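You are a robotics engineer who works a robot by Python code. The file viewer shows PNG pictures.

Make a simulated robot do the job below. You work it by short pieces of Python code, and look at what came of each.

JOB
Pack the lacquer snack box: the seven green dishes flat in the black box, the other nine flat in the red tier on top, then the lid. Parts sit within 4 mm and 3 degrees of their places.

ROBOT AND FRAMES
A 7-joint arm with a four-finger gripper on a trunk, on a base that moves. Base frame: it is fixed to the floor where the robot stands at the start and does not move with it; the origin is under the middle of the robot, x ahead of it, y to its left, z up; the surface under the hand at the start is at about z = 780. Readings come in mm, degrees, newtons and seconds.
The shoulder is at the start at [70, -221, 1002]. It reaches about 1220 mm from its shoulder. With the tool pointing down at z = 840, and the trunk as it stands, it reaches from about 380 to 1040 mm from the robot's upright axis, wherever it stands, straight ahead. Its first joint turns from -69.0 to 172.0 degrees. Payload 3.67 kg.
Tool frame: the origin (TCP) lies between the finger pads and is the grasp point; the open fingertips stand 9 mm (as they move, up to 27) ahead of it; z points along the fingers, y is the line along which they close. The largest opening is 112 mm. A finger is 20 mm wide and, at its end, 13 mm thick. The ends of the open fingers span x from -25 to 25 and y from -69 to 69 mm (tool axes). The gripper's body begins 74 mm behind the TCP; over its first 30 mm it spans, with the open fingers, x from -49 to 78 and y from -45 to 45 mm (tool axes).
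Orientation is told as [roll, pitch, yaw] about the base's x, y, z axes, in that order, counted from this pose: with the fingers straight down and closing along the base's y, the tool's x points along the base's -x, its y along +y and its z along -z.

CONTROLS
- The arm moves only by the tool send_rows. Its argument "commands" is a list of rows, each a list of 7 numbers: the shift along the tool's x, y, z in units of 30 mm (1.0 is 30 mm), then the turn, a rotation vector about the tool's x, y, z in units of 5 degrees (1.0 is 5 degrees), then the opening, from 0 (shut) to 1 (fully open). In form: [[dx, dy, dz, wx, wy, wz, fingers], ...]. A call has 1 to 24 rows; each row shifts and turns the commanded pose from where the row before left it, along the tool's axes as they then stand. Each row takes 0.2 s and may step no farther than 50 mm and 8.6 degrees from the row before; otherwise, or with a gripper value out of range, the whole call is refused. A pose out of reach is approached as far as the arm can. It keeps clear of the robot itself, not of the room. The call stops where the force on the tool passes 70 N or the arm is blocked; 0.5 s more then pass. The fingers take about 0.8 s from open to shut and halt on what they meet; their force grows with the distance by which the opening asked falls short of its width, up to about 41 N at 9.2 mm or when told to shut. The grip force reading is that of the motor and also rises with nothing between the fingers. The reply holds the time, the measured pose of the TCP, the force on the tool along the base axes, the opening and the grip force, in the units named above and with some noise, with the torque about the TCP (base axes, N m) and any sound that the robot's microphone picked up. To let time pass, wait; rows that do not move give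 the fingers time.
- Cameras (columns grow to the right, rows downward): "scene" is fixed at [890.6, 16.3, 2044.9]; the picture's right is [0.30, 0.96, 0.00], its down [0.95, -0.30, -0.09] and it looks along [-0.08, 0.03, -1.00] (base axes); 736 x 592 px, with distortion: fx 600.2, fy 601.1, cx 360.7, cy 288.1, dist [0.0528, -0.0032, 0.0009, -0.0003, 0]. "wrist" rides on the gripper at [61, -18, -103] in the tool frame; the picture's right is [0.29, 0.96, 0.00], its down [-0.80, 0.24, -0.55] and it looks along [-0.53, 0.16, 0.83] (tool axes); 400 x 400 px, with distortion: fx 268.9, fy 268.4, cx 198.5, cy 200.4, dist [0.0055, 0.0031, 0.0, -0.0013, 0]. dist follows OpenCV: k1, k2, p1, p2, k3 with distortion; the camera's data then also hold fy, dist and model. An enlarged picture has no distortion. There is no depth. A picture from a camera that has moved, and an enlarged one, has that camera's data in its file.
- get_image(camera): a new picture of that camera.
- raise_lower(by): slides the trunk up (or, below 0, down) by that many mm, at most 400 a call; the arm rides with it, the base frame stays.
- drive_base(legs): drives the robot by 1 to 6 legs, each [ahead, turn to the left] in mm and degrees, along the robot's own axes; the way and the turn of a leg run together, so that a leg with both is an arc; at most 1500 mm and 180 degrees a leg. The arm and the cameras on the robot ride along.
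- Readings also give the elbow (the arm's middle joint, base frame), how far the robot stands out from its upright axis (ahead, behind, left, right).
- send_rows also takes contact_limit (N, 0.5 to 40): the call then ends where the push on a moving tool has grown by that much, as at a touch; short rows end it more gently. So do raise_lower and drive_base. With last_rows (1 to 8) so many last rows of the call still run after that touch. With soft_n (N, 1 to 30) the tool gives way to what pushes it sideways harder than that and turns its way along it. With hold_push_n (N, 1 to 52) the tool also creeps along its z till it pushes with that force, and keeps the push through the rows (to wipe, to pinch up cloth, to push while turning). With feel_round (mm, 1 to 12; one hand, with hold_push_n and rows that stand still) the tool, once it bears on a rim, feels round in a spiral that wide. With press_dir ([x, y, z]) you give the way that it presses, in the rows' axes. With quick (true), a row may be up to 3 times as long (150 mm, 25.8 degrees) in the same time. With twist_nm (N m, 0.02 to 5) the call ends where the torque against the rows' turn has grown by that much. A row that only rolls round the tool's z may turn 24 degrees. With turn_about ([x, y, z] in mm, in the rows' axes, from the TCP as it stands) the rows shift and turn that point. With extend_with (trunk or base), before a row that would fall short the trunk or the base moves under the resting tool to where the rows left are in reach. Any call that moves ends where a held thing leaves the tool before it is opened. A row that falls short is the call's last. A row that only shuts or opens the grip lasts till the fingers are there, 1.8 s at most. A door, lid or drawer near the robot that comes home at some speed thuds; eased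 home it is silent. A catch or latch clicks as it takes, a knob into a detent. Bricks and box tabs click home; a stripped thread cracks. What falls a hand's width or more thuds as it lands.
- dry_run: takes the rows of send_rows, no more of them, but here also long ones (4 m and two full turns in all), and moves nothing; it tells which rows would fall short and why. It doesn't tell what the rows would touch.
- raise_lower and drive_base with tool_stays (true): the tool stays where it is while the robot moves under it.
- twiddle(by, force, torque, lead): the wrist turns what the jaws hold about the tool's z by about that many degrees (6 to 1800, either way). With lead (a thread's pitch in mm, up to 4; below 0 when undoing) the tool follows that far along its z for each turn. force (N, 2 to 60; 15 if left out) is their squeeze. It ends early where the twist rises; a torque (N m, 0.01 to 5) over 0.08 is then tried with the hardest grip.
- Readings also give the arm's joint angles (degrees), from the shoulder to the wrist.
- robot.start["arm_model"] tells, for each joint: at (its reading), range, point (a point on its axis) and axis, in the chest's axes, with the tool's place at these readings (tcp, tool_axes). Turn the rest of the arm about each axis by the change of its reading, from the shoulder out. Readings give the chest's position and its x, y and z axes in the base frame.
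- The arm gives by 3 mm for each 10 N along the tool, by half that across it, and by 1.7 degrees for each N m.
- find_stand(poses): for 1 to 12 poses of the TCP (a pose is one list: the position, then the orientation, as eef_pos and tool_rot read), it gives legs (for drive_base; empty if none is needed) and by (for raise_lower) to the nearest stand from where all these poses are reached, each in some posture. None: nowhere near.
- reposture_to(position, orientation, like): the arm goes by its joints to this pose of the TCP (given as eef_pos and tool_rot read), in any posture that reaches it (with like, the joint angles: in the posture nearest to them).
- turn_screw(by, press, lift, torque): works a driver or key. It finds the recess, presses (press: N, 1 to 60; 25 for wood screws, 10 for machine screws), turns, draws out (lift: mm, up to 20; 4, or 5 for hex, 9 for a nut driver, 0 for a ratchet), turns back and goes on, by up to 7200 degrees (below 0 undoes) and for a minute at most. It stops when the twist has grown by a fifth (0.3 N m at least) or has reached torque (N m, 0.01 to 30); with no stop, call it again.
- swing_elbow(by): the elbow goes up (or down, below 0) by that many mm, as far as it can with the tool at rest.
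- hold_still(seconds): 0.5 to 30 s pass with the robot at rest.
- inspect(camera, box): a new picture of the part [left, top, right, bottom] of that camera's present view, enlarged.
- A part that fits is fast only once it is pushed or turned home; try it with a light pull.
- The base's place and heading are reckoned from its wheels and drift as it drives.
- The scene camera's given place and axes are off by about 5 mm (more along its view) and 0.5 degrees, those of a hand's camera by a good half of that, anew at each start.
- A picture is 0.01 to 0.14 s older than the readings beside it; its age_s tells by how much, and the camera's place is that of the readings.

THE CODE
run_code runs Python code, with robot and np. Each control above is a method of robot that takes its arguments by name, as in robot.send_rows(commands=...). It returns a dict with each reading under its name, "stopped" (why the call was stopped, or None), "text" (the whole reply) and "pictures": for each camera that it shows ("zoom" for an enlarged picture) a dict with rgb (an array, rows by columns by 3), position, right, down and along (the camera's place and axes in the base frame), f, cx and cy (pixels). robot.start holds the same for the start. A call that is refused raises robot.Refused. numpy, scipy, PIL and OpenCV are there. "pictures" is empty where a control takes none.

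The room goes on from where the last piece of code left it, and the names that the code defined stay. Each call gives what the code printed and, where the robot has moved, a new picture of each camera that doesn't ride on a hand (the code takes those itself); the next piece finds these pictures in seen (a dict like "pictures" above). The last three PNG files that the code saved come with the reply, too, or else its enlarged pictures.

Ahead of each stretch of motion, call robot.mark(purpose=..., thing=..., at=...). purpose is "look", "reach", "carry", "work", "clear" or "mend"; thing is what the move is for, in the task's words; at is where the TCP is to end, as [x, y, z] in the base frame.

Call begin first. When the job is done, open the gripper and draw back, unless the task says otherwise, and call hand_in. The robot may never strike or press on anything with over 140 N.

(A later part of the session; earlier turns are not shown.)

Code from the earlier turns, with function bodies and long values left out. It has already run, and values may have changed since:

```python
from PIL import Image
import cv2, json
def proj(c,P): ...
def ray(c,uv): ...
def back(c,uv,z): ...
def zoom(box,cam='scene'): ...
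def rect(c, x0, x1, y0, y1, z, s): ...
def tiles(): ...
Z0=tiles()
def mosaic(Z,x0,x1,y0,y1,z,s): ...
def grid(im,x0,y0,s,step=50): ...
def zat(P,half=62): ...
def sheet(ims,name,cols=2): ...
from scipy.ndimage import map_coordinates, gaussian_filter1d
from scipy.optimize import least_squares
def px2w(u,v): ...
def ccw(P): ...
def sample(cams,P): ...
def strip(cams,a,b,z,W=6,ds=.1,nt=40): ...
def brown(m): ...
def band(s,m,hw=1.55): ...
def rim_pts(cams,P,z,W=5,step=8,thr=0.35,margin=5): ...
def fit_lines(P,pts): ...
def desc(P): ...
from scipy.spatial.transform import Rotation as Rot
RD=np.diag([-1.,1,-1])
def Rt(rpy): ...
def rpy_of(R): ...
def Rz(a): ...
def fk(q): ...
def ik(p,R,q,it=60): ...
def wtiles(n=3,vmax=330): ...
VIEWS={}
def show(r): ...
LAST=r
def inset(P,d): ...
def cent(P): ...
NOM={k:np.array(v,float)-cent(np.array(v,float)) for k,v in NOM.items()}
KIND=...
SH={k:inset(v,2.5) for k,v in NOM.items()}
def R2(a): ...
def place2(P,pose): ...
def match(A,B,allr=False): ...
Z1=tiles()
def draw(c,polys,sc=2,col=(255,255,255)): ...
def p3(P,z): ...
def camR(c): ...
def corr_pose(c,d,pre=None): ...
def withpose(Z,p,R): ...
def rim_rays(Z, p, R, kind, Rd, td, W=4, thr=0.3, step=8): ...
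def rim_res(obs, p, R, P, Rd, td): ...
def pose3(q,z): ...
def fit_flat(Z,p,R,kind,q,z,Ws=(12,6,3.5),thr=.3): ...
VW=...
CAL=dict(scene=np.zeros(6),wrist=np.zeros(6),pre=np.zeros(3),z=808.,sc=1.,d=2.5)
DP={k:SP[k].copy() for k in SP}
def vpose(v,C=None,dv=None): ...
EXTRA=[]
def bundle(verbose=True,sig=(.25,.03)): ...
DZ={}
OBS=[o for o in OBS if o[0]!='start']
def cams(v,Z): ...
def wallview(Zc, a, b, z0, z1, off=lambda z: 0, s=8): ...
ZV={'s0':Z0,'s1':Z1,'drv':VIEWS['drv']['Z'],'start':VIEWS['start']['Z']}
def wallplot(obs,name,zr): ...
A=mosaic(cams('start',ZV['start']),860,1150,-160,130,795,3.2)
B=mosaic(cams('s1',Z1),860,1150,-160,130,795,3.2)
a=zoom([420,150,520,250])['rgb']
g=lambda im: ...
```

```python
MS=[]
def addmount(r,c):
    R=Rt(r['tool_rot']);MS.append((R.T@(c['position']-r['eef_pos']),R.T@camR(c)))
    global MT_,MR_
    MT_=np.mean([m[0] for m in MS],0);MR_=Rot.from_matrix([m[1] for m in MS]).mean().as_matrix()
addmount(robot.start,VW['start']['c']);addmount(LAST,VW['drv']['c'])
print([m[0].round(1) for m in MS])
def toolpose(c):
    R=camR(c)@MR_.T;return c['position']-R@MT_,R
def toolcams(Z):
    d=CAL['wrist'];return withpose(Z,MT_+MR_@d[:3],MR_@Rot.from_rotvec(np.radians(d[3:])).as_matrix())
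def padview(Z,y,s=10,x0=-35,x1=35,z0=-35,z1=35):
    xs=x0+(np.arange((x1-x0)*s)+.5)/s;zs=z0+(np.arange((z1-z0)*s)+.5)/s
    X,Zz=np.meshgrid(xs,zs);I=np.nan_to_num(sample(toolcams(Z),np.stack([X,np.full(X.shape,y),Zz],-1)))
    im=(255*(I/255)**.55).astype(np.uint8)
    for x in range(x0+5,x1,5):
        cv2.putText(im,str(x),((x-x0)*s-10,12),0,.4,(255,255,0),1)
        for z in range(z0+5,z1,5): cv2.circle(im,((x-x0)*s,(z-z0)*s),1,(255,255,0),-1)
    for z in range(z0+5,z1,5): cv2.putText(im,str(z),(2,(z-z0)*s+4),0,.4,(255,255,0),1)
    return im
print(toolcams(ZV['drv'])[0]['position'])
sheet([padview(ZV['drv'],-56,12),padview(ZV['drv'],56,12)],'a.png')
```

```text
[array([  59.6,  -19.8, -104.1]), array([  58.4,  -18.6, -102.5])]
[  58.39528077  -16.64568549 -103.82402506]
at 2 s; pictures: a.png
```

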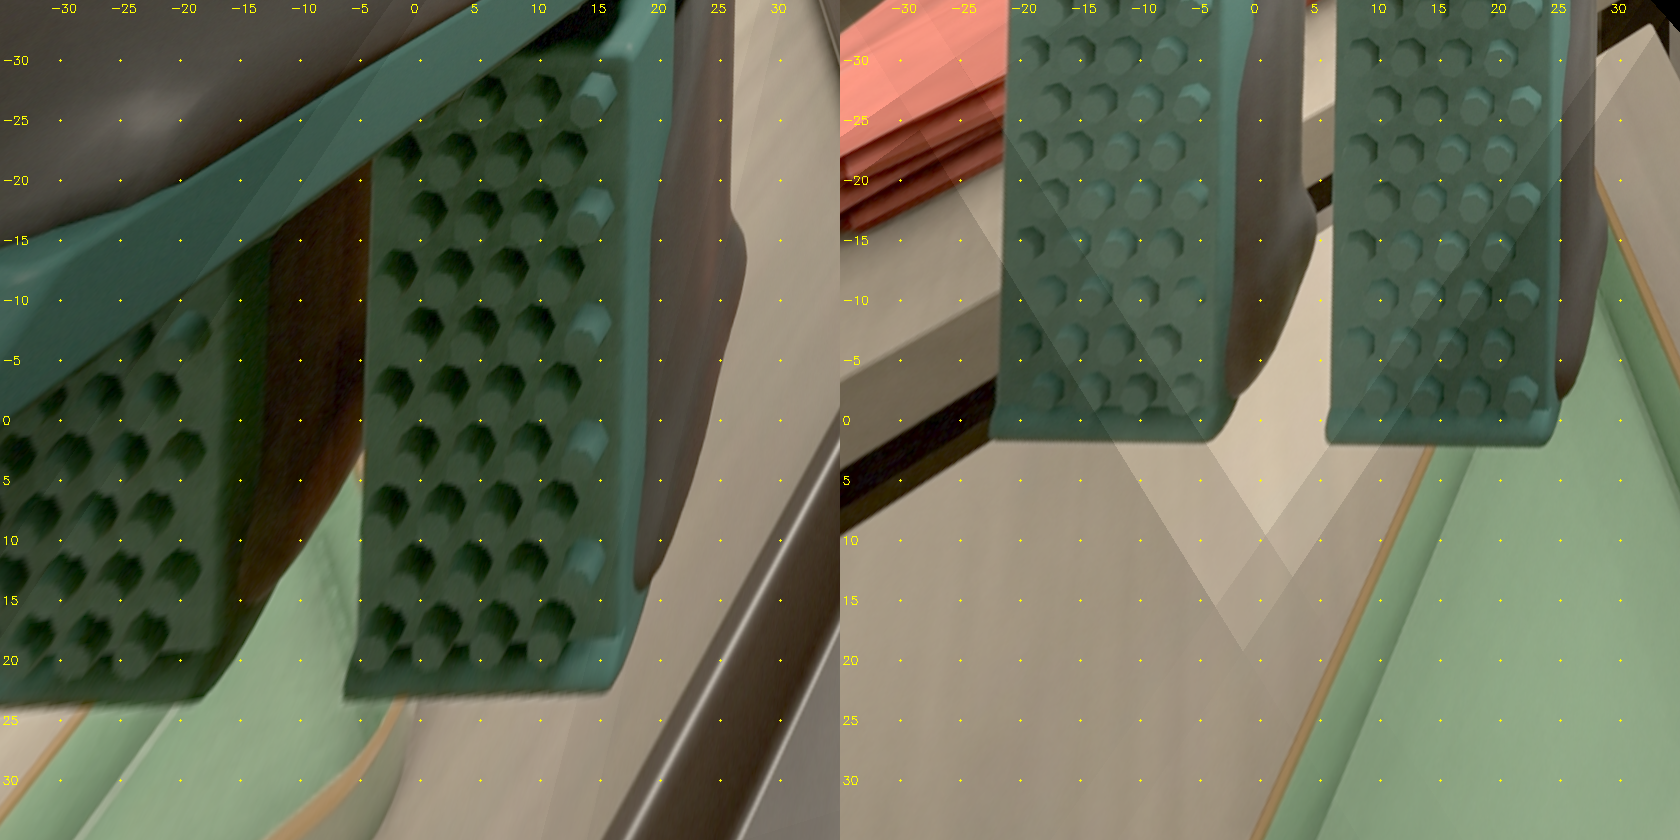

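```python
def edge_at(Zc,a,b,z,W,sign=0,ds=.1):
    s,I=strip(Zc,a,b,z,W=W+1.5,nt=20,ds=ds)
    if np.isnan(I).any():return None
    m=np.log(I.mean(0)[:,1]+12);g=gaussian_filter1d(m,.25/ds,order=1)/ds
    g=np.abs(g) if sign==0 else g*sign
    g[np.abs(s)>W]=0;i=np.argmax(g)
    if not 0<i<len(s)-1:return None
    d=(g[i-1]-g[i+1])/(2*(g[i-1]-2*g[i]+g[i+1])+1e-12)
    return s[i]+np.clip(d,-1,1)*ds,g[i]
SQ1=np.array([(-1,-1),(1,-1),(1,1),(-1,1)],float)
def box_obs(Zc,q,z,half=124,r=4,W=2.5,thr=.25):
    P=place2(SQ1*half,q);pc=Zc[0]['position'];out=[]
    for j in range(4):
        a,b=P[j],P[(j+1)%4];t=(b-a)/(2*half);n=np.array([t[1],-t[0]])
        tan=(a-pc[:2])@n/(pc[2]-z);sg=1 if tan>0 else -1
        if abs(tan)<.008:continue
        off=sg*r*np.hypot(1,tan)
        for l in np.arange(14,2*half-26,14):
            e=edge_at(Zc,a+t*l+n*off,a+t*(l+14)+n*off,z,W,sg)
            if e and e[1]>thr:
                X=np.r_[a+t*(l+7)+n*(off+e[0]),z]-pc;out.append((j,sg,*(X/np.linalg.norm(X))))
    return np.array(out),pc
def box_res(o,pc,q,z,half,r=4):
    P=place2(SQ1*half,q);j=o[:,0].astype(int);a=p3(P,z)[j];t=np.roll(p3(P,z),-1,0)[j]-a
    n=np.cross(o[:,2:],t);n/=np.linalg.norm(n,axis=1)[:,None]
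    return -((a-pc)*n).sum(1)-o[:,1]*r
def box_fit(Zs,q,z,half=124,free='zh',Ws=(3,1.5),verbose=True):
    x=np.r_[q,z,half]
    for W in Ws:
        O=[box_obs(Zc,x[:3],x[3],x[4],W=W) for Zc in Zs];O=[o for o in O if len(o[0])]
        w=np.array([.01,.01,.01,.01 if 'z' in free else 50,.01 if 'h' in free else 50]);x0=x.copy()
        s=least_squares(lambda x:np.r_[np.concatenate([box_res(*o,x[:3],x[3],x[4]) for o in O]),w*(x-x0)],x,loss='cauchy',f_scale=.3);x=s.x
    if verbose:
        for o in O:
            r=box_res(*o,x[:3],x[3],x[4]);print([(j,int((o[0][:,0]==j).sum()),round(float(np.median(r[o[0][:,0]==j])),2)) for j in range(4) if (o[0][:,0]==j).any()])
    return x
BK=box_fit([cams('s0',Z0),cams('drv',ZV['drv'])],[703.5,146.3,-1.15],822);print(BK.round(2))
RT=box_fit([cams('s1',Z1),cams('start',ZV['start'])],[698.5,-154,-1.4],822);print(RT.round(2))
ALPHA=8.7
def pinch(kind,j,s,depth,sgn,alpha=None,tip=27.):
    # tool pose in the dish frame (origin: centroid at rim centre height)
    al=np.radians(ALPHA if alpha is None else alpha)
    P=SH[kind];a,b=P[j],P[(j+1)%len(P)];L=np.linalg.norm(b-a);t=(b-a)/L;n=np.array([t[1],-t[0],0])
    if s is None:s=L/2
    if s<0:s+=L
    z=-(np.cos(al)*np.array([0,0,1.])+np.sin(al)*n);y=sgn*(np.cos(al)*n-np.sin(al)*np.array([0,0,1.]))
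    return np.r_[a+t*s,0]+z*(depth-tip),np.array([np.cross(y,z),y,z]).T
def outer(ang,off,depth,tip):
    R=Rt([0,0,ang]);return np.array([0,0,tip-depth])+R[:,0]*off,R
def world(g,q,z):
    Rd,td=pose3(q,z);return Rd@g[0]+td,Rd@g[1]
TG=dict(LA=[(0,0),(4,0),(2,2)],LB=[(0,4),(0,0),(2,2)],MT=[(2,4),(4,2),(4,4)],PA=[(1,3),(3,3),(2,4),(0,4)],SI=[(3,3),(1,3),(2,2)],SW=[(4,0),(4,2),(3,1)],SQ=[(2,2),(3,1),(4,2),(3,3)])
def slot(kind,poly,k,box,shift=0):
    B=place2((np.array(poly,float)-2)*60@R2(90*k).T,box[:3])
    o=match(NOM[kind],np.roll(B,-shift,0),True);A=NOM[kind]
    for e,pose in o:
        if np.abs(place2(A,pose)-np.roll(B,-shift,0)).max()<.1:return pose
    raise Exception('no')
CH=np.array(LAST['chest position']);HD=39.2;SHO=CH+Rz(HD)@[70,-221,0]
def yawof(R): return np.degrees(np.arctan2(-R[1,0],-R[0,0]))
def wrap(a): return (a+180)%360-180
def azim(p): return np.degrees(np.arctan2(p[1]-SHO[1],p[0]-SHO[0]))
def uyaw(p,R): return azim(p)+wrap(yawof(R)-azim(p))
def cost(A,B):
    return max(np.linalg.norm(A[0][:2]-B[0][:2])/45,abs(uyaw(*A)-uyaw(*B))/8)+.01*abs(uyaw(*A)-uyaw(*B))
def okp(p,R):
    w=p-222*R[:,2]-SHO;d=np.linalg.norm(w[:2])
    return abs(wrap(yawof(R)-azim(p)))<140 and 385<d<1000
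def options(d,sl,k):
    K=KIND[d];out=[]
    G={'LA':[(0,1,-54),(0,2,54)],'LB':[(0,1,-54)],'LB1':[(0,1,-54),(0,2,54)],'LA2':[(0,1,-54)],'MT':[(0,0,None)],'PA':[(0,0,58),(2,2,58)],'SI':[(0,2,31.5)],'SW':[(0,1,-31.5)]}
    if sl=='SQ':
        for sh in range(4):
            for a in (0,90,180,270): out.append((sh,('o',a),outer(a,0,5,18)))
    else:
        key=sl
        if sl=='LB':G['LB']=[(0,2,54)]
        if sl=='LA2':G['LA2']=[(0,1,-54)]
        for sh,j,s in G[key]:
            for sg in(1,-1): out.append((sh,(j,s,sg),pinch(K,j,s,12,sg)))
    res=[]
    for sh,name,g in out:
        A=world(g,DP[d],805);B=world(g,slot(K,TG[sl[:2]],k,BK,sh),814)
        if okp(*A) and okp(*B):res.append((d,sl,sh,name,A,B))
    return res
import itertools
cur=toolpose(VW['drv']['c']);best=[]
for k in range(4):
  for la,lb in (('L1','L2'),('L2','L1')):
    for first in ((('LA','LB')),(('LB1','LA2'))):
      for si,sw in (('S1','S2'),('S2','S1')):
        for so in (0,1):
            sm=[(si,'SI'),(sw,'SW')][::1 if so else -1]
            seq=[(la,first[0]),(lb,first[1]),('MT','MT'),('PA','PA')]+sm+[('SQ','SQ')]
            st=[(0,cur,[])]
            for d,sl in seq:
                st=[min(((c+cost(P,o[4])+cost(o[4],o[5]),o[5],h+[o]) for c,P,h in st),key=lambda x:x[0]) for o in options(d,sl,k)] if st else []
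            if st: b=min(st,key=lambda x:x[0]);best.append((b[0],k,b[2]))
best.sort(key=lambda x:x[0])
for c,k,h in best[:4]+[next(b for b in best if b[1]==k) for k in range(4) if any(b[1]==k for b in best)]:
    print(round(c,1),k)
    for o in h: print('   ',o[:4],o[4][0].round(),round(uyaw(*o[4])),'->',o[5][0].round(),round(uyaw(*o[5])))
```

```text
[(0, 15, -1.41), (1, 15, 0.06), (2, 15, -0.05), (3, 15, 0.07)]
[(1, 11, -0.05), (2, 15, -0.0)]
[703.3  146.39  -1.12 820.1  123.98]
[(0, 15, -0.04), (1, 15, 0.28), (2, 15, -0.19), (3, 15, 0.11)]
[(0, 13, -0.07), (1, 15, -0.08), (2, 7, 0.14)]
[ 698.35 -154.16   -1.45  822.88  123.82]
153.8 2
    ('L1', 'LA', 0, (1, -54, -1)) [666. 378. 820.] 41 -> [664. 187. 829.] -46
    ('L2', 'LB', 0, (2, 54, -1)) [762. 399. 820.] -45 -> [743. 106. 829.] -46
    ('MT', 'MT', 0, (0, None, 1)) [1010. -467.  820.] 91 -> [642.  87. 829.] -46
    ('PA', 'PA', 2, (2, 58, 1)) [ 868. -332.  820.] 0 -> [703.  86. 829.] -1
    ('S1', 'SI', 0, (2, 31.5, 1)) [945. 262. 820.] -72 -> [679. 123. 829.] 44
    ('S2', 'SW', 0, (1, -31.5, -1)) [1058.  479.  820.] 73 -> [620. 184. 829.] 44
    ('SQ', 'SQ', 0, ('o', 270)) [921. 479. 818.] 5 -> [643. 148. 827.] 44
155.3 2
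    ('L2', 'LB1', 0, (1, -54, 1)) [762. 478. 820.] 45 -> [744. 185. 829.] 44
    ('L1', 'LA2', 0, (1, -54, -1)) [666. 378. 820.] 41 -> [664. 187. 829.] -46
    ('MT', 'MT', 0, (0, None, 1)) [1010. -467.  820.] 91 -> [642.  87. 829.] -46
    ('PA', 'PA', 2, (2, 58, 1)) [ 868. -332.  820.] 0 -> [703.  86. 829.] -1
    ('S1', 'SI', 0, (2, 31.5, 1)) [945. 262. 820.] -72 -> [679. 123. 829.] 44
    ('S2', 'SW', 0, (1, -31.5, -1)) [1058.  479.  820.] 73 -> [620. 184. 829.] 44
    ('SQ', 'SQ', 0, ('o', 270)) [921. 479. 818.] 5 -> [643. 148. 827.] 44
156.9 1
    ('L1', 'LB1', 0, (1, -54, -1)) [666. 378. 820.] 41 -> [742. 106. 829.] 134
    ('L2', 'LA2', 0, (1, -54, 1)) [762. 478. 820.] 45 -> [744. 185. 829.] 44
    ('MT', 'MT', 0, (0, None, -1)) [1010. -467.  820.] -89 -> [644. 208. 829.] 44
    ('PA', 'PA', 0, (0, 58, -1)) [ 927. -392.  820.] 0 -> [643. 147. 829.] 89
    ('S2', 'SW', 0, (1, -31.5, -1)) [1058.  479.  820.] 73 -> [741. 230. 829.] -46
    ('S1', 'SI', 0, (2, 31.5, 1)) [945. 262. 820.] -72 -> [680. 171. 829.] -46
    ('SQ', 'SQ', 1, ('o', 180)) [921. 479. 818.] -85 -> [704. 206. 827.] -46
157.0 1
    ('L1', 'LB1', 0, (1, -54, -1)) [666. 378. 820.] 41 -> [742. 106. 829.] 134
    ('L2', 'LA2', 0, (1, -54, 1)) [762. 478. 820.] 45 -> [744. 185. 829.] 44
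    ('MT', 'MT', 0, (0, None, -1)) [1010. -467.  820.] -89 -> [644. 208. 829.] 44
    ('PA', 'PA', 0, (0, 58, -1)) [ 927. -392.  820.] 0 -> [643. 147. 829.] 89
    ('S1', 'SI', 0, (2, 31.5, -1)) [945. 262. 820.] 108 -> [680. 171. 829.] 134
    ('S2', 'SW', 0, (1, -31.5, -1)) [1058.  479.  820.] 73 -> [741. 230. 829.] -46
    ('SQ', 'SQ', 1, ('o', 180)) [921. 479. 818.] -85 -> [704. 206. 827.] -46
156.9 1
    ('L1', 'LB1', 0, (1, -54, -1)) [666. 378. 820.] 41 -> [742. 106. 829.] 134
    ('L2', 'LA2', 0, (1, -54, 1)) [762. 478. 820.] 45 -> [744. 185. 829.] 44
    ('MT', 'MT', 0, (0, None, -1)) [1010. -467.  820.] -89 -> [644. 208. 829.] 44
    ('PA', 'PA', 0, (0, 58, -1)) [ 927. -392.  820.] 0 -> [643. 147. 829.] 89
    ('S2', 'SW', 0, (1, -31.5, -1)) [1058.  479.  820.] 73 -> [741. 230. 829.] -46
    ('S1', 'SI', 0, (2, 31.5, 1)) [945. 262. 820.] -72 -> [680. 171. 829.] -46
    ('SQ', 'SQ', 1, ('o', 180)) [921. 479. 818.] -85 -> [704. 206. 827.] -46
153.8 2
    ('L1', 'LA', 0, (1, -54, -1)) [666. 378. 820.] 41 -> [664. 187. 829.] -46
    ('L2', 'LB', 0, (2, 54, -1)) [762. 399. 820.] -45 -> [743. 106. 829.] -46
    ('MT', 'MT', 0, (0, None, 1)) [1010. -467.  820.] 91 -> [642.  87. 829.] -46
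    ('PA', 'PA', 2, (2, 58, 1)) [ 868. -332.  820.] 0 -> [703.  86. 829.] -1
    ('S1', 'SI', 0, (2, 31.5, 1)) [945. 262. 820.] -72 -> [679. 123. 829.] 44
    ('S2', 'SW', 0, (1, -31.5, -1)) [1058.  479.  820.] 73 -> [620. 184. 829.] 44
    ('SQ', 'SQ', 0, ('o', 270)) [921. 479. 818.] 5 -> [643. 148. 827.] 44
157.1 3
    ('L2', 'LB1', 0, (2, 54, -1)) [762. 399. 820.] -45 -> [744. 186. 829.] 44
    ('L1', 'LA2', 0, (1, -54, -1)) [666. 378. 820.] 41 -> [662. 107. 829.] 44
    ('MT', 'MT', 0, (0, None, 1)) [1010. -467.  820.] 91 -> [762.  85. 829.] 44
    ('PA', 'PA', 2, (2, 58, 1)) [ 868. -332.  820.] 0 -> [764. 146. 829.] 89
    ('S2', 'SW', 0, (1, -31.5, -1)) [1058.  479.  820.] 73 -> [666.  63. 829.] 134
    ('S1', 'SI', 0, (2, 31.5, -1)) [945. 262. 820.] 108 -> [727. 122. 829.] -46
    ('SQ', 'SQ', 3, ('o', 180)) [921. 479. 818.] -85 -> [702.  86. 827.] -46
at 2 s; pictures: none, as the robot has not moved
```

```python
PLAN=best[0][2];KROT=best[0][1]
EXTRA[:]=[lambda C:(MT_+MR_@C['wrist'][:3]-[61.5,-21,-103.3])/[1.2,1.0,1.5]]
bundle()
def refit_boxes():
    global BK,RT
    BK=box_fit([cams('s0',Z0),cams('drv',ZV['drv'])],BK[:3],BK[3],verbose=False);RT=box_fit([cams('s1',Z1),cams('start',ZV['start'])],RT[:3],RT[3],verbose=False);print('BK',BK.round(2),'RT',RT.round(2))
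refit_boxes()
GRIP=1.0
def now():
    return toolpose(robot.get_image(camera='wrist')['pictures']['wrist'])
def ysplit(p,R,yaw=None):
    y=uyaw(p,R) if yaw is None else yaw
    return y,Rot.from_matrix(Rz(-y)@R@RD).as_rotvec()
def rounded(W,rad):
    W=[np.array(w,float) for w in W];W=[W[0]]+[b for a,b in zip(W,W[1:]) if np.linalg.norm(b-a)>1e-6]
    if len(W)==1:return np.array([W[0],W[0]+1e-6])
    out=[W[0]]
    for i in range(1,len(W)-1):
        a,b,c=W[i-1:i+2];la,lc=np.linalg.norm(a-b),np.linalg.norm(c-b)
        s=b+(a-b)/la*min(rad,la*.5);e=b+(c-b)/lc*min(rad,lc*.5)
        for t in np.linspace(0,1,12): out.append((1-t)**2*s+2*t*(1-t)*b+t*t*e)
    out.append(W[-1]);return np.array(out)
def plan(A,B,via=(),g=None,g0=None,win=(0,0),v0=16,v1=10,vmax=46,rad=45,gwin=None,yaw1=None,wmax=8.2):
    P=rounded([A[0],*via,B[0]],rad);L=np.r_[0,np.cumsum(np.linalg.norm(np.diff(P,axis=0),axis=1))];Lt=L[-1]
    s=np.linspace(0,Lt,500);Pp=np.stack([np.interp(s,L,P[:,i]) for i in range(3)],1)
    y0,t0=ysplit(*A);y1,t1=ysplit(*B,yaw1)
    f=np.clip((s-win[0])/max(Lt-win[0]-win[1],1e-9),0,1);f=.6*f+.4*f*f*(3-2*f)
    Rs=Rot.from_euler('z',(y0+(y1-y0)*f)[:,None],degrees=True)*Rot.from_rotvec(t0+(t1-t0)*f[:,None])
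    dr=np.degrees((Rs[:-1].inv()*Rs[1:]).magnitude());sm=(s[1:]+s[:-1])/2
    v=np.minimum(vmax,np.minimum(v0+.6*sm,v1+.55*(Lt-sm)))
    c=np.r_[0,np.cumsum(np.maximum(np.diff(s)/v,dr/wmax))];n=max(1,int(np.ceil(c[-1])))
    fi=np.interp(np.linspace(0,c[-1],n+1),c,np.arange(500))
    pp=np.stack([np.interp(fi,np.arange(500),Pp[:,i]) for i in range(3)],1);ff=np.interp(fi,np.arange(500),f);ss=np.interp(fi,np.arange(500),s)
    RR=[Rz(y0+(y1-y0)*x)@Rot.from_rotvec(t0+(t1-t0)*x).as_matrix()@RD for x in ff]
    g0=GRIP if g0 is None else g0;g=g0 if g is None else g
    rows=[]
    for i in range(n):
        gi=g if ss[i]>=(win[0] if gwin is None else gwin) or i==n-1 else g0
        rows.append([*(RR[i].T@(pp[i+1]-pp[i])/30),*(np.degrees(Rot.from_matrix(RR[i].T@RR[i+1]).as_rotvec())/5),gi])
    return [[float(x) for x in r] for r in rows]
def run(rows,check=True,**kw):
    global GRIP,LAST
    m=int(np.ceil(len(rows)/24));k=int(np.ceil(len(rows)/m))
    for i in range(0,len(rows),k):
        ch=rows[i:i+k]
        if check:
            d=robot.dry_run(commands=ch)
            if 'every row is in reach' not in d['text']: print(d['text']);raise Exception('reach')
        r=robot.send_rows(commands=ch,**kw);GRIP=ch[-1][6];LAST=r
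        if r['stopped']:break
    show(r)
    c=robot.get_image(camera='wrist')['pictures']['wrist'];r['c']=c
    if not r['stopped']: MSALL.append((r['eef_pos'],r['tool_rot'],c['position'],camR(c)))
    p,R=toolpose(c);print('  tool',p.round(2),rpy_of(R).round(2))
    return r
MSALL=[]
def snap(name,n=4):
    Z=wtiles(n);ZV[name]=Z;VW[name]=dict(cam='wrist',c=Z[0]);return Z
def wpic(name='w.png',polys=()):
    c=robot.get_image(camera='wrist')['pictures']['wrist'];c=withpose([c],*corr_pose(c,CAL['wrist']))[0]
    Image.fromarray(draw(c,polys)).save(name)
G=pinch('L',1,-54,13,-1)
A=world(G,DP['L1'],CAL['z']);pre=(A[0]-A[1][:,2]*50,A[1])
print(pre[0])
robot.mark(purpose='reach',thing='large green triangle dish',at=A[0].round().tolist())
r=run(plan(now(),pre,via=[pre[0]-A[1][:,2]*60],g=16/112,win=(0,20)))
print(r['text'],r['pictures'].keys())
snap('a1');wpic('w.png',[p3(place2(SH[KIND[k]],DP[k]),CAL['z']) for k in DP])
```

```text
{'scene': [-11.665, 4.943, 3.714, -0.093, 0.026, 0.344], 'wrist': [-0.569, -1.706, -1.299, 0.217, 0.057, -0.214], 'pre': [1.82, 1.935, -0.99], 'z': 804.977, 'sc': 0.999, 'd': 2.503}
sd [1.75 1.97 4.8  0.07 0.04 0.22 0.94 1.15 1.26 0.04 0.13 0.19 2.02 2.51
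 0.06 2.38 0.01 0.06 2.95 3.78 0.25]
drv [-0.01  0.02  0.24  0.   -0.02  0.01]
start [ 0.01  0.01 -0.23  0.01  0.02 -0.01]
[('s0', 'L1', 0.02), ('s0', 'L2', 0.01), ('s0', 'MT', 0.09), ('s0', 'PA', 0.03), ('s0', 'SQ', 0.02), ('s0', 'S1', 0.02), ('s0', 'S2', 0.04), ('s1', 'B1', 0.02), ('s1', 'B2', 0.03), ('s0', 'B3', 0.03), ('s0', 'B4', 0.04), ('s1', 'W1', 0.07), ('s0', 'W2', 0.02), ('s0', 'W3', 0.1), ('s0', 'W4', 0.09), ('s1', 'OC', 0.1), ('drv', 'L1', 0.05), ('drv', 'L2', 0.06), ('drv', 'SQ', 0.04), ('drv', 'W3', 0.06), ('drv', 'S1', 0.03), ('start', 'W1', 0.02), ('start', 'B2', 0.06), ('start', 'PA', 0.12), ('start', 'W2', 0.02)]
BK [704.26 142.73  -1.15 819.99 123.28] RT [ 698.53 -153.23   -1.48  822.03  124.18]
[671.25864184 367.49968313 868.24107258]
{'stopped': None, 'time': 4.6, 'eef_pos': [669.9, 364.8, 869.3], 'tool_rot': [8.6, -0.2, 41.1], 'force': [0.0, -0.4, -0.2], 'torque': [0.02, -0.05, 0.01], 'width': 16.2, 'grip_force': 0.0, 'joint angles': [150.6, 5.2, 13.3, 114.1, -4.0, -36.8, 10.3]}
  tool [668.89 365.67 867.86] [ 8.62 -0.21 41.08]
time: 4.6
eef_pos: [669.9, 364.8, 869.3]
tool_rot: [8.6, -0.2, 41.1]
force: [0.0, -0.4, -0.2]
torque: [0.02, -0.05, 0.01]
width: 16.2
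grip_force: 0.0
joint angles: [150.6, 5.2, 13.3, 114.1, -4.0, -36.8, 10.3]
elbow: [526.3, 57.1, 1435.8]
joints allow a turn about the tool's z of: [90.0, -230.0]
trunk travel left (down, up): [-450.0, 390.0]
robot x, y, heading: [88.1, 32.4, 39.4]
stands out: [728.0, 280.0, 300.0, 330.0]
chest position: [86.4, 30.6, 1001.5]
chest axes: [[0.7756, 0.6312, -0.0002], [-0.6312, 0.7756, 0.0001], [0.0002, 0.0, 1.0]] dict_keys([])
at 5 s; pictures: scene, w.png
```

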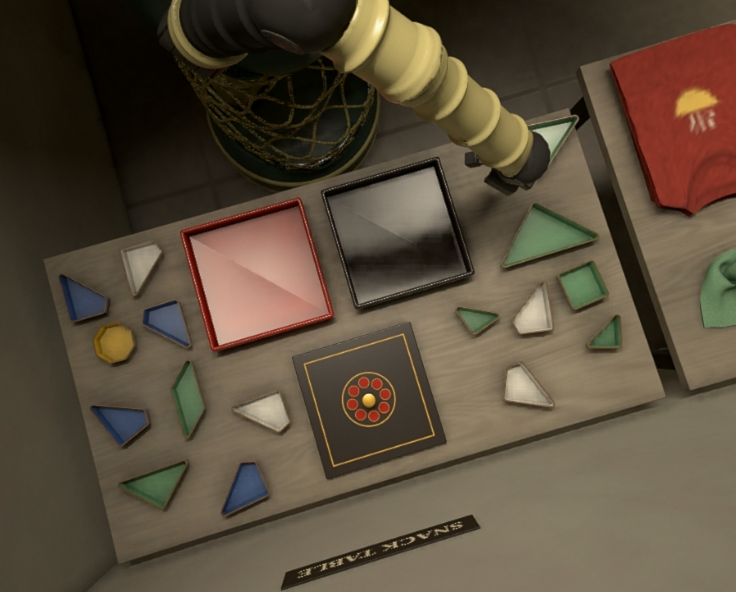

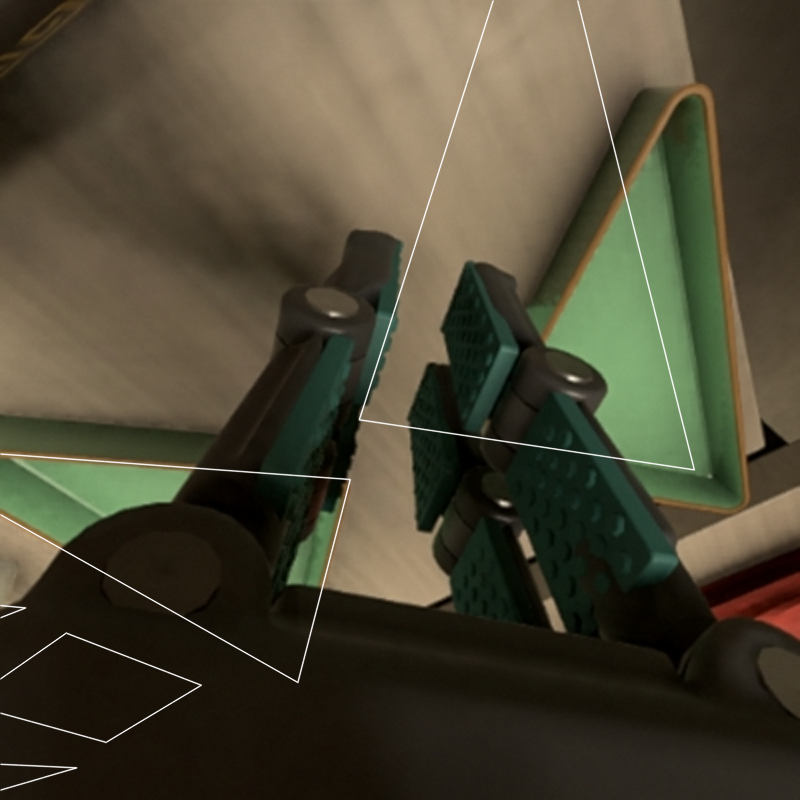

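```python
Z2=tiles();ZV['s2']=Z2;VW['s2']=dict(cam='scene',c=Z2[0])
M=mosaic(cams('s2',Z2),500,1170,-560,620,805,1.4)
for k in DP:
    P=place2(SH[KIND[k]],DP[k])
    cv2.polylines(M,[(np.stack([(P[:,1]+560)*1.4-.5,(P[:,0]-500)*1.4-.5],1)*16).astype(np.int32)],True,(255,255,255),1,cv2.LINE_AA,4)
Image.fromarray(grid(M,500,-560,1.4)).save('a.png')
sheet([grid(mosaic(cams('a1',ZV['a1']),500,800,300,620,805,2.5),500,300,2.5,20),grid(mosaic(cams('s2',Z2),500,800,300,620,805,2.5),500,300,2.5,20)],'b.png')
print(DP['L1'])
```

```text
[629.06717018 415.28931987 -93.62166604]
at 5 s; pictures: a.png, b.png
```

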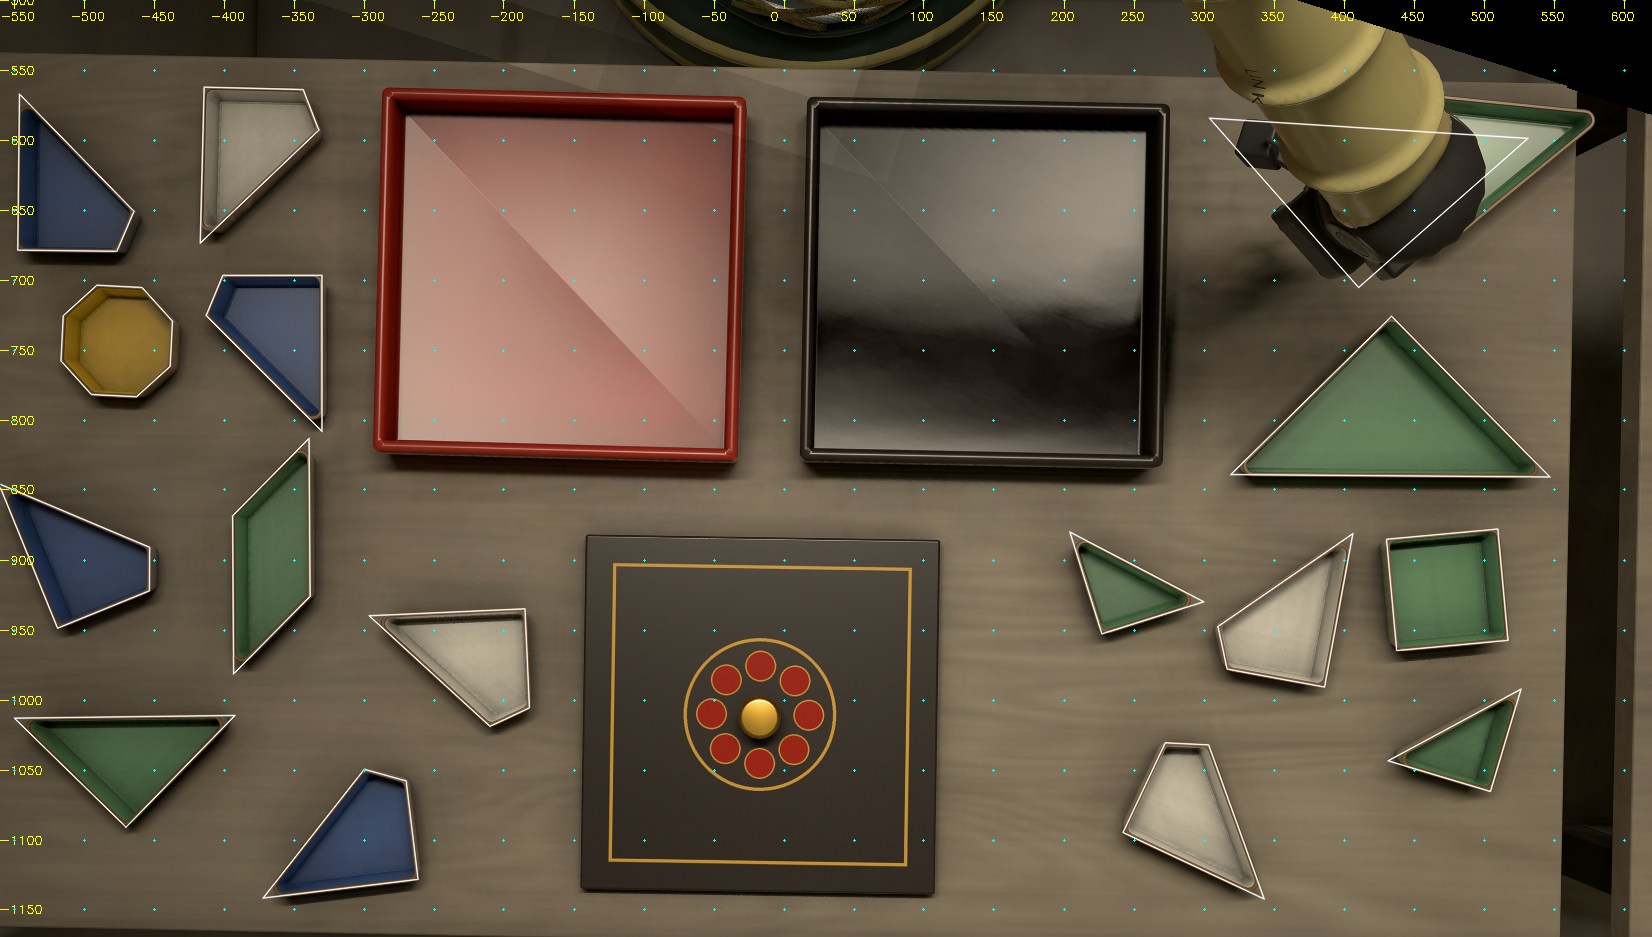

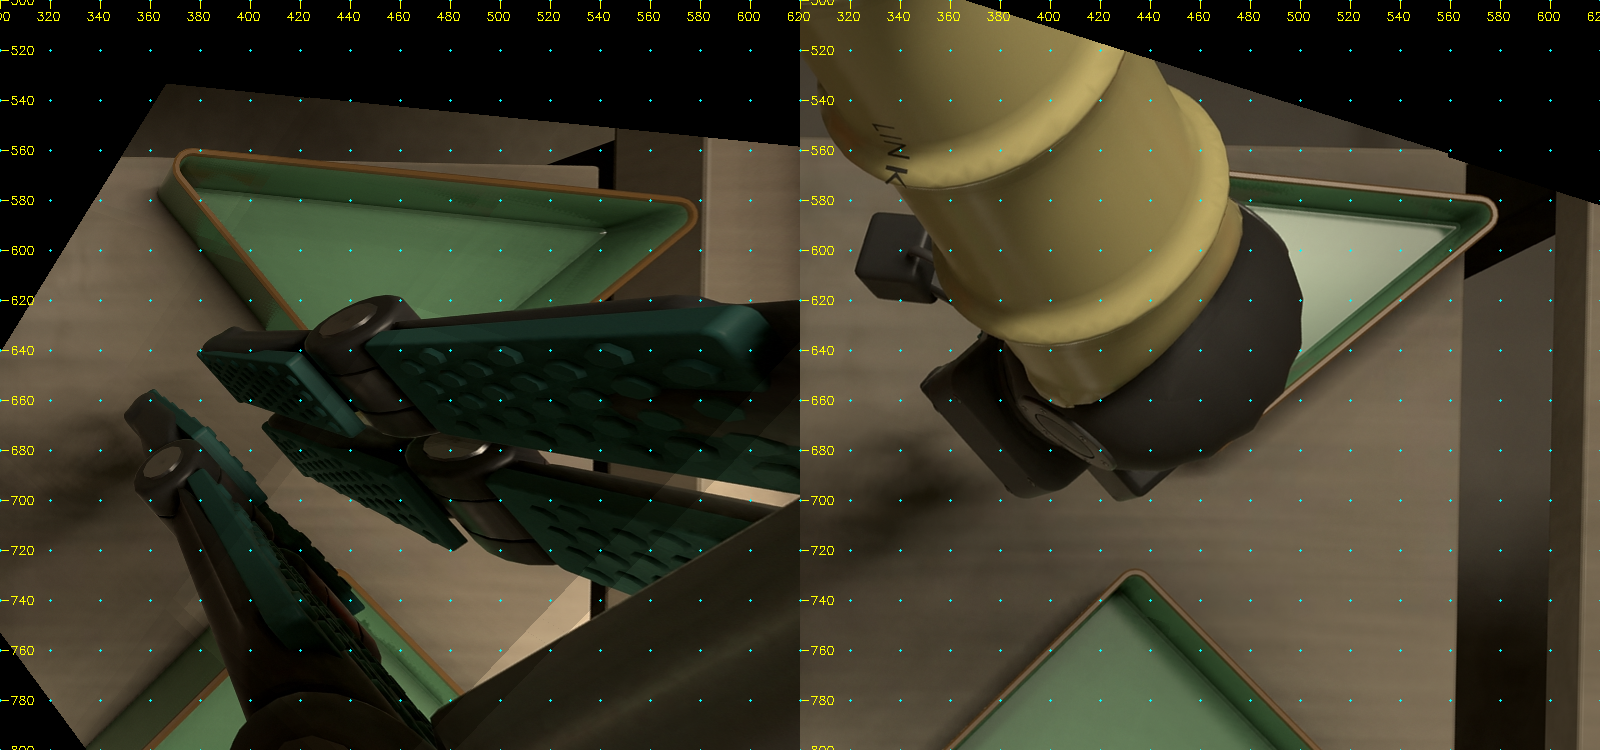

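```python
def remount():
    global MT_,MR_
    S=list(MS)+[(Rt(t).T@(cp-e),Rt(t).T@cr) for e,t,cp,cr in MSALL]
    MT_=np.mean([m[0] for m in S],0);MR_=Rot.from_matrix([m[1] for m in S]).mean().as_matrix()
    print('mount',MT_.round(2),np.std([m[0] for m in S],0).round(2),len(S))
remount()
def addobs(v,k,q=None,Ws=(5,3),thr=.3,z=None,add=True):
    p,R=vpose(v);q0_=DP[k] if q is None else q
    q,o,e=fit_flat(ZV[v],p,R,KIND[k[:2]],q0_,CAL['z']+DZ.get(k,0) if z is None else z,Ws=Ws,thr=thr)
    if k not in DP: DP[k]=q
    print(v,k,q.round(2),'d',(q-DP[k]).round(2),'n',np.bincount(o[:,0].astype(int)),'e',round(e,2))
    if add and len(o)>=5: OBS.append((v,k,o))
    return q
addobs('a1','L1b',[609,473,-95.5],Ws=(8,5,3))
addobs('s2','L1b',thr=.2);addobs('a1','L2')
bundle()
BK=np.array([704.2,142.7,-1.15,820,124]);refit_boxes()
print(DP['L1b'],DP['L1'])
sheet([padview(ZV['a1'],8.1,12,z0=-25,z1=45),padview(ZV['a1'],-8.1,12,z0=-25,z1=45)],'a.png');print(toolcams(ZV['a1'])[0]['position'])
```

```text
mount [  59.06  -18.83 -102.75] [0.51 0.71 1.01] 3
a1 L1b [607.63 471.43 -95.69] d [0. 0. 0.] n [24 10  6] e 0.12
s2 L1b [607.01 470.77 -95.68] d [-0.62 -0.66  0.  ] n [12  0 16] e 0.02
a1 L2 [802.24 433.58  89.47] d [-0.13  0.14 -0.09] n [3 8 8] e 0.04
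{'scene': [-12.679, 5.433, -0.54, -0.098, 0.039, 0.48], 'wrist': [-0.837, -1.459, -1.581, 0.216, 0.005, -0.1], 'pre': [0.38, 0.575, -1.004], 'z': 803.803, 'sc': 1.003, 'd': 2.515}
sd [1.53 1.77 1.99 0.06 0.04 0.13 0.93 1.13 1.16 0.04 0.08 0.11 1.4  1.33
 0.05 1.42 0.   0.06 2.05 1.82 0.17]
drv [ 0.04  0.09  0.2   0.   -0.03  0.  ]
start [ 0.    0.   -0.23  0.01  0.02 -0.  ]
a1 [-0.04 -0.05  0.03  0.    0.01  0.  ]
[('s0', 'L1', 0.03), ('s0', 'L2', 0.01), ('s0', 'MT', 0.09), ('s0', 'PA', 0.03), ('s0', 'SQ', 0.02), ('s0', 'S1', 0.02), ('s0', 'S2', 0.04), ('s1', 'B1', 0.02), ('s1', 'B2', 0.03), ('s0', 'B3', 0.03), ('s0', 'B4', 0.04), ('s1', 'W1', 0.07), ('s0', 'W2', 0.02), ('s0', 'W3', 0.1), ('s0', 'W4', 0.09), ('s1', 'OC', 0.1), ('drv', 'L1', 0.05), ('drv', 'L2', 0.06), ('drv', 'SQ', 0.04), ('drv', 'W3', 0.06), ('drv', 'S1', 0.02), ('start', 'W1', 0.02), ('start', 'B2', 0.06), ('start', 'PA', 0.12), ('start', 'W2', 0.02), ('a1', 'L1b', 0.06), ('s2', 'L1b', 0.02), ('a1', 'L2', 0.02)]
BK [704.48 142.49  -1.3  818.97 123.73] RT [ 697.95 -154.69   -1.62  821.01  124.71]
[607.48783015 472.40281303 -95.82866398] [629.53978241 416.46159106 -93.75359842]
[  60.82247882  -20.23857477 -103.26073494]
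at 5 s; pictures: a.png
```

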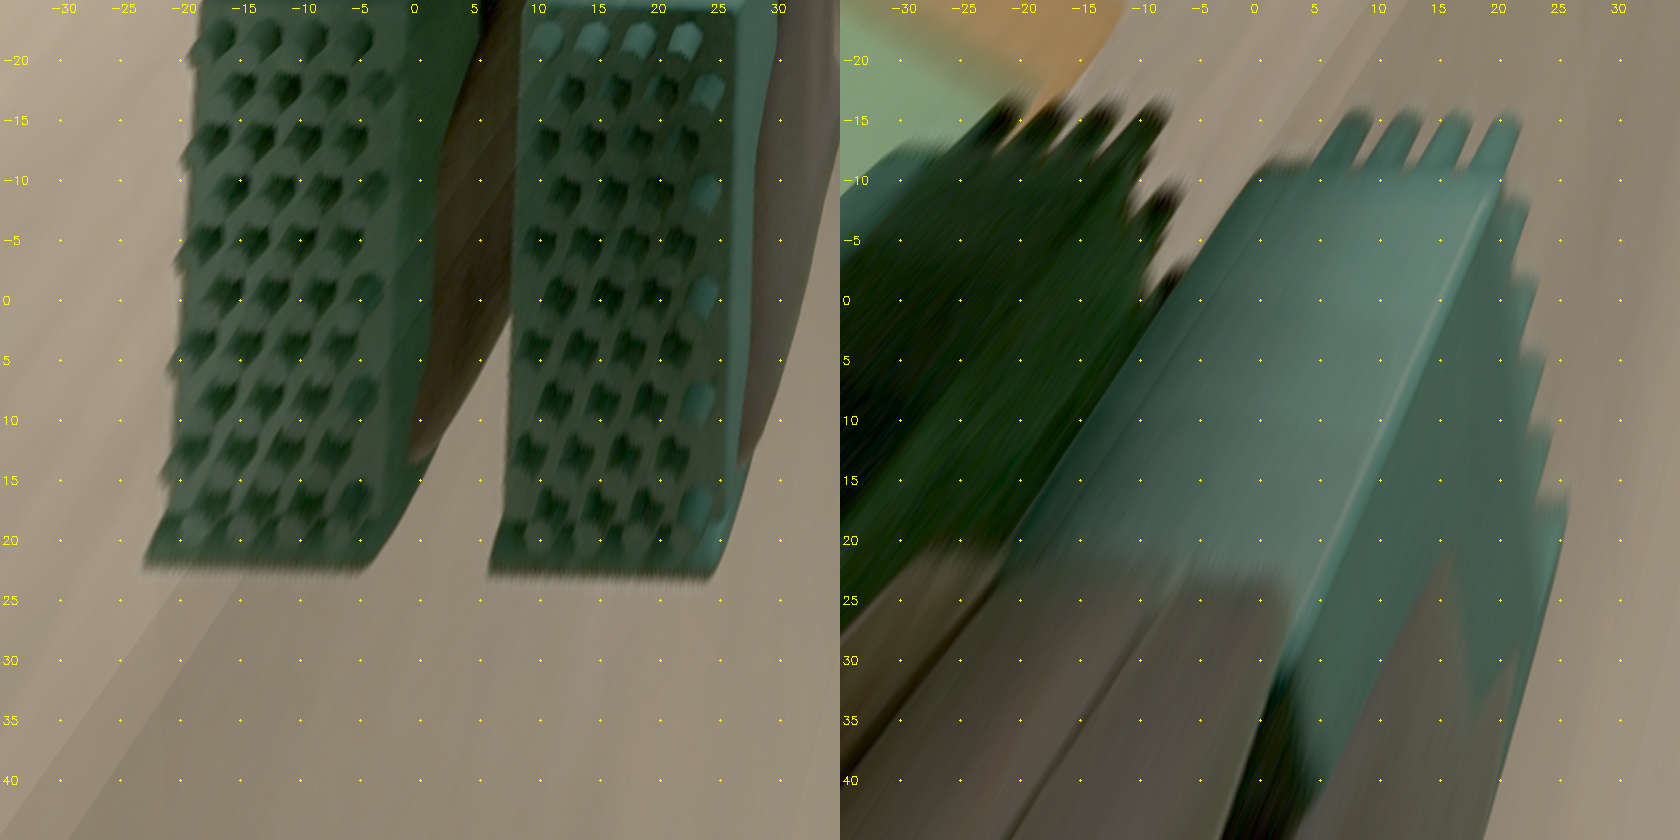

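```python
EXTRA[:]=[lambda C:(MT_+MR_@C['wrist'][:3]-[62,-21.2,-103.3])/[.8,.6,1.0],lambda C:[(C['sc']-1)/.0005]]
bundle(False);refit_boxes();print({k:np.round(v,2).tolist() for k,v in CAL.items()})
A=world(G,DP['L1b'],CAL['z']);print(A[0])
robot.mark(purpose='reach',thing='large green triangle dish',at=A[0].round().tolist())
r=run(plan(now(),A,via=[A[0]-A[1][:,2]*45],win=(0,25),v1=7,rad=22))
snap('a2');q=addobs('a2','L1b');wpic('w.png',[p3(place2(SH['L'],DP['L1b']),CAL['z'])])
p,R=now();print('err in tool',(R.T@(p-A[0])).round(2))
```

```text
BK [704.13 141.66  -1.29 819.45 123.57] RT [ 697.61 -155.13   -1.62  821.46  124.56]
{'scene': [-13.13, 4.69, 0.55, -0.12, 0.02, 0.48], 'wrist': [-1.11, -2.17, -2.19, 0.22, 0.01, -0.11], 'pre': [1.05, 0.84, -1.01], 'z': 804.28, 'sc': 1.0, 'd': 2.45}
[642.85705261 427.5939516  818.11429991]
{'stopped': None, 'time': 6.4, 'eef_pos': [644.5, 429.3, 817.5], 'tool_rot': [8.8, 0.1, 39.4], 'force': [0.2, -1.2, 0.1], 'torque': [0.0, 0.04, 0.0], 'width': 16.2, 'grip_force': 0.0, 'joint angles': [144.4, -0.4, 16.4, 110.3, -1.1, -33.2, 14.1]}
  tool [644.14 427.5  819.44] [ 8.88  0.05 39.45]
a2 L1b [604.46 466.34 -95.69] d [-2.84 -4.76  0.13] n [20  4] e 0.06
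err in tool [-0.93 -0.67 -1.45]
at 6 s; pictures: scene, w.png
```

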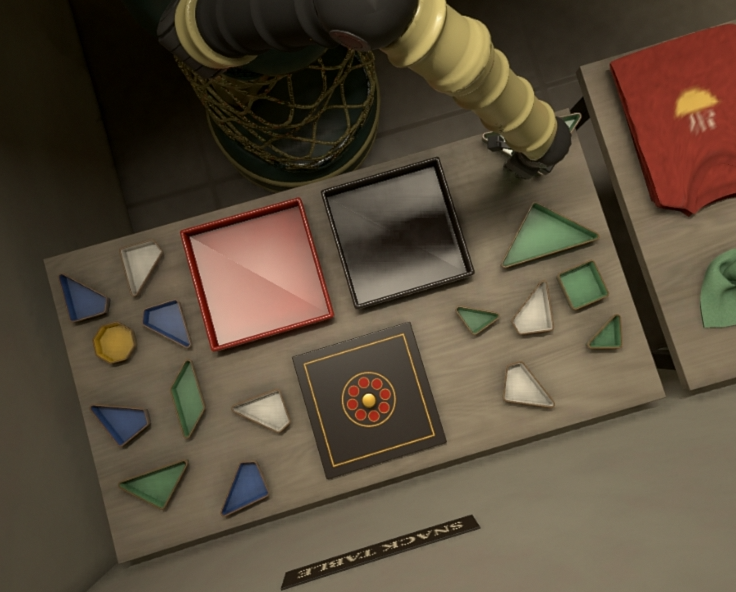

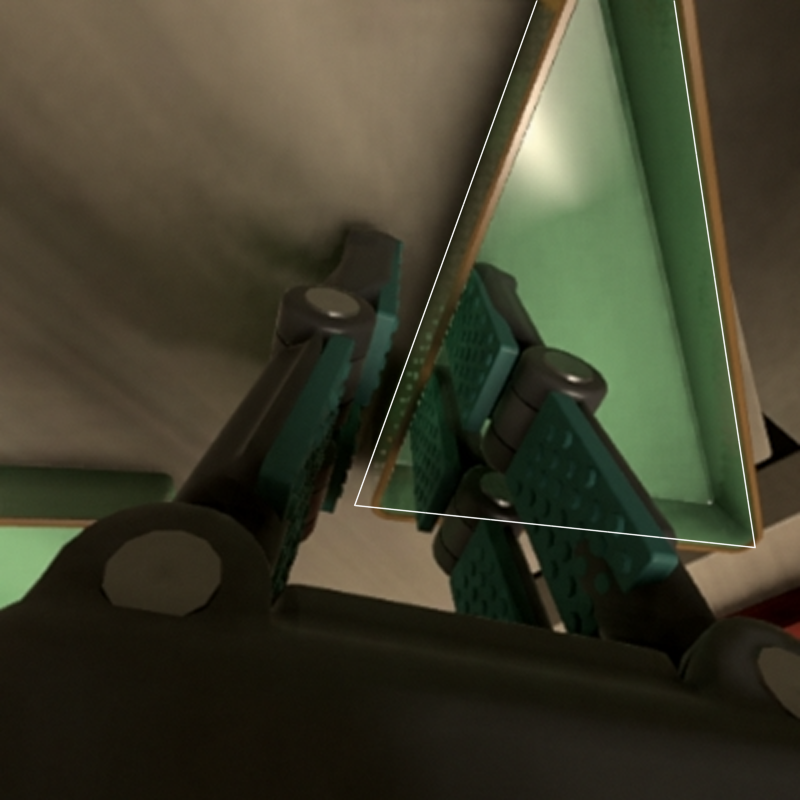

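```python
OBS.pop()
def szoom(P,rad=130,z=805):
    # enlarged scene tiles around a point
    c=withpose([robot.start['pictures']['scene']],*vpose('s0'))[0];uv=proj(c,[P[0],P[1],z])[0];R_=rad*600/1240;Z=[]
    nu=int(np.ceil(2*R_/115));nv=int(np.ceil(2*R_/92))
    for v in (np.linspace(-R_+50,R_-50,nv) if nv>1 else [0]):
        for u in (np.linspace(-R_+62,R_-62,nu) if nu>1 else [0]):
            a=int(np.clip(uv[0]+u-62,0,736-125));b=int(np.clip(uv[1]+v-50,0,592-100));Z.append(zoom([a,b,a+125,b+100]))
    return Z
def ssnap(name,P,rad=130):
    ZV[name]=szoom(P,rad);VW[name]=dict(cam='scene',c=ZV[name][0]);return cams(name,ZV[name])
ssnap('s3',DP['L1b'],160)
addobs('s3','L1b',Ws=(8,5,3),thr=.2,add=False);addobs('a2','L1b',DP['L1b']+[-3,4,0],Ws=(5,3),add=False);addobs('a2','L2',add=False)
def ov(Zc,x0,x1,y0,y1,z,s,polys,step=20):
    M=grid(mosaic(Zc,x0,x1,y0,y1,z,s),x0,y0,s,step)
    for P in polys: cv2.polylines(M,[(np.stack([(P[:,1]-y0)*s-.5,(P[:,0]-x0)*s-.5],1)*16).astype(np.int32)],True,(255,255,255),1,cv2.LINE_AA,4)
    return M
pl=[place2(SH['L'],DP[k]) for k in('L1b','L2')]
sheet([ov(cams(v,ZV[v]),530,780,330,610,CAL['z'],3,pl) for v in('a2','s3')],'b.png')
```

```text
s3 L1b [604.56 478.24 -95.68] d [-2.75  7.14  0.14] n [8 7 5] e 0.08
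a2 L1b [605.61 477.49 -95.69] d [-1.7   6.38  0.13] n [22 12  4] e 0.06
a2 L2 [803.13 433.07  89.43] d [0. 0. 0.] n [0 0 3] e 9
at 6 s; pictures: b.png
```

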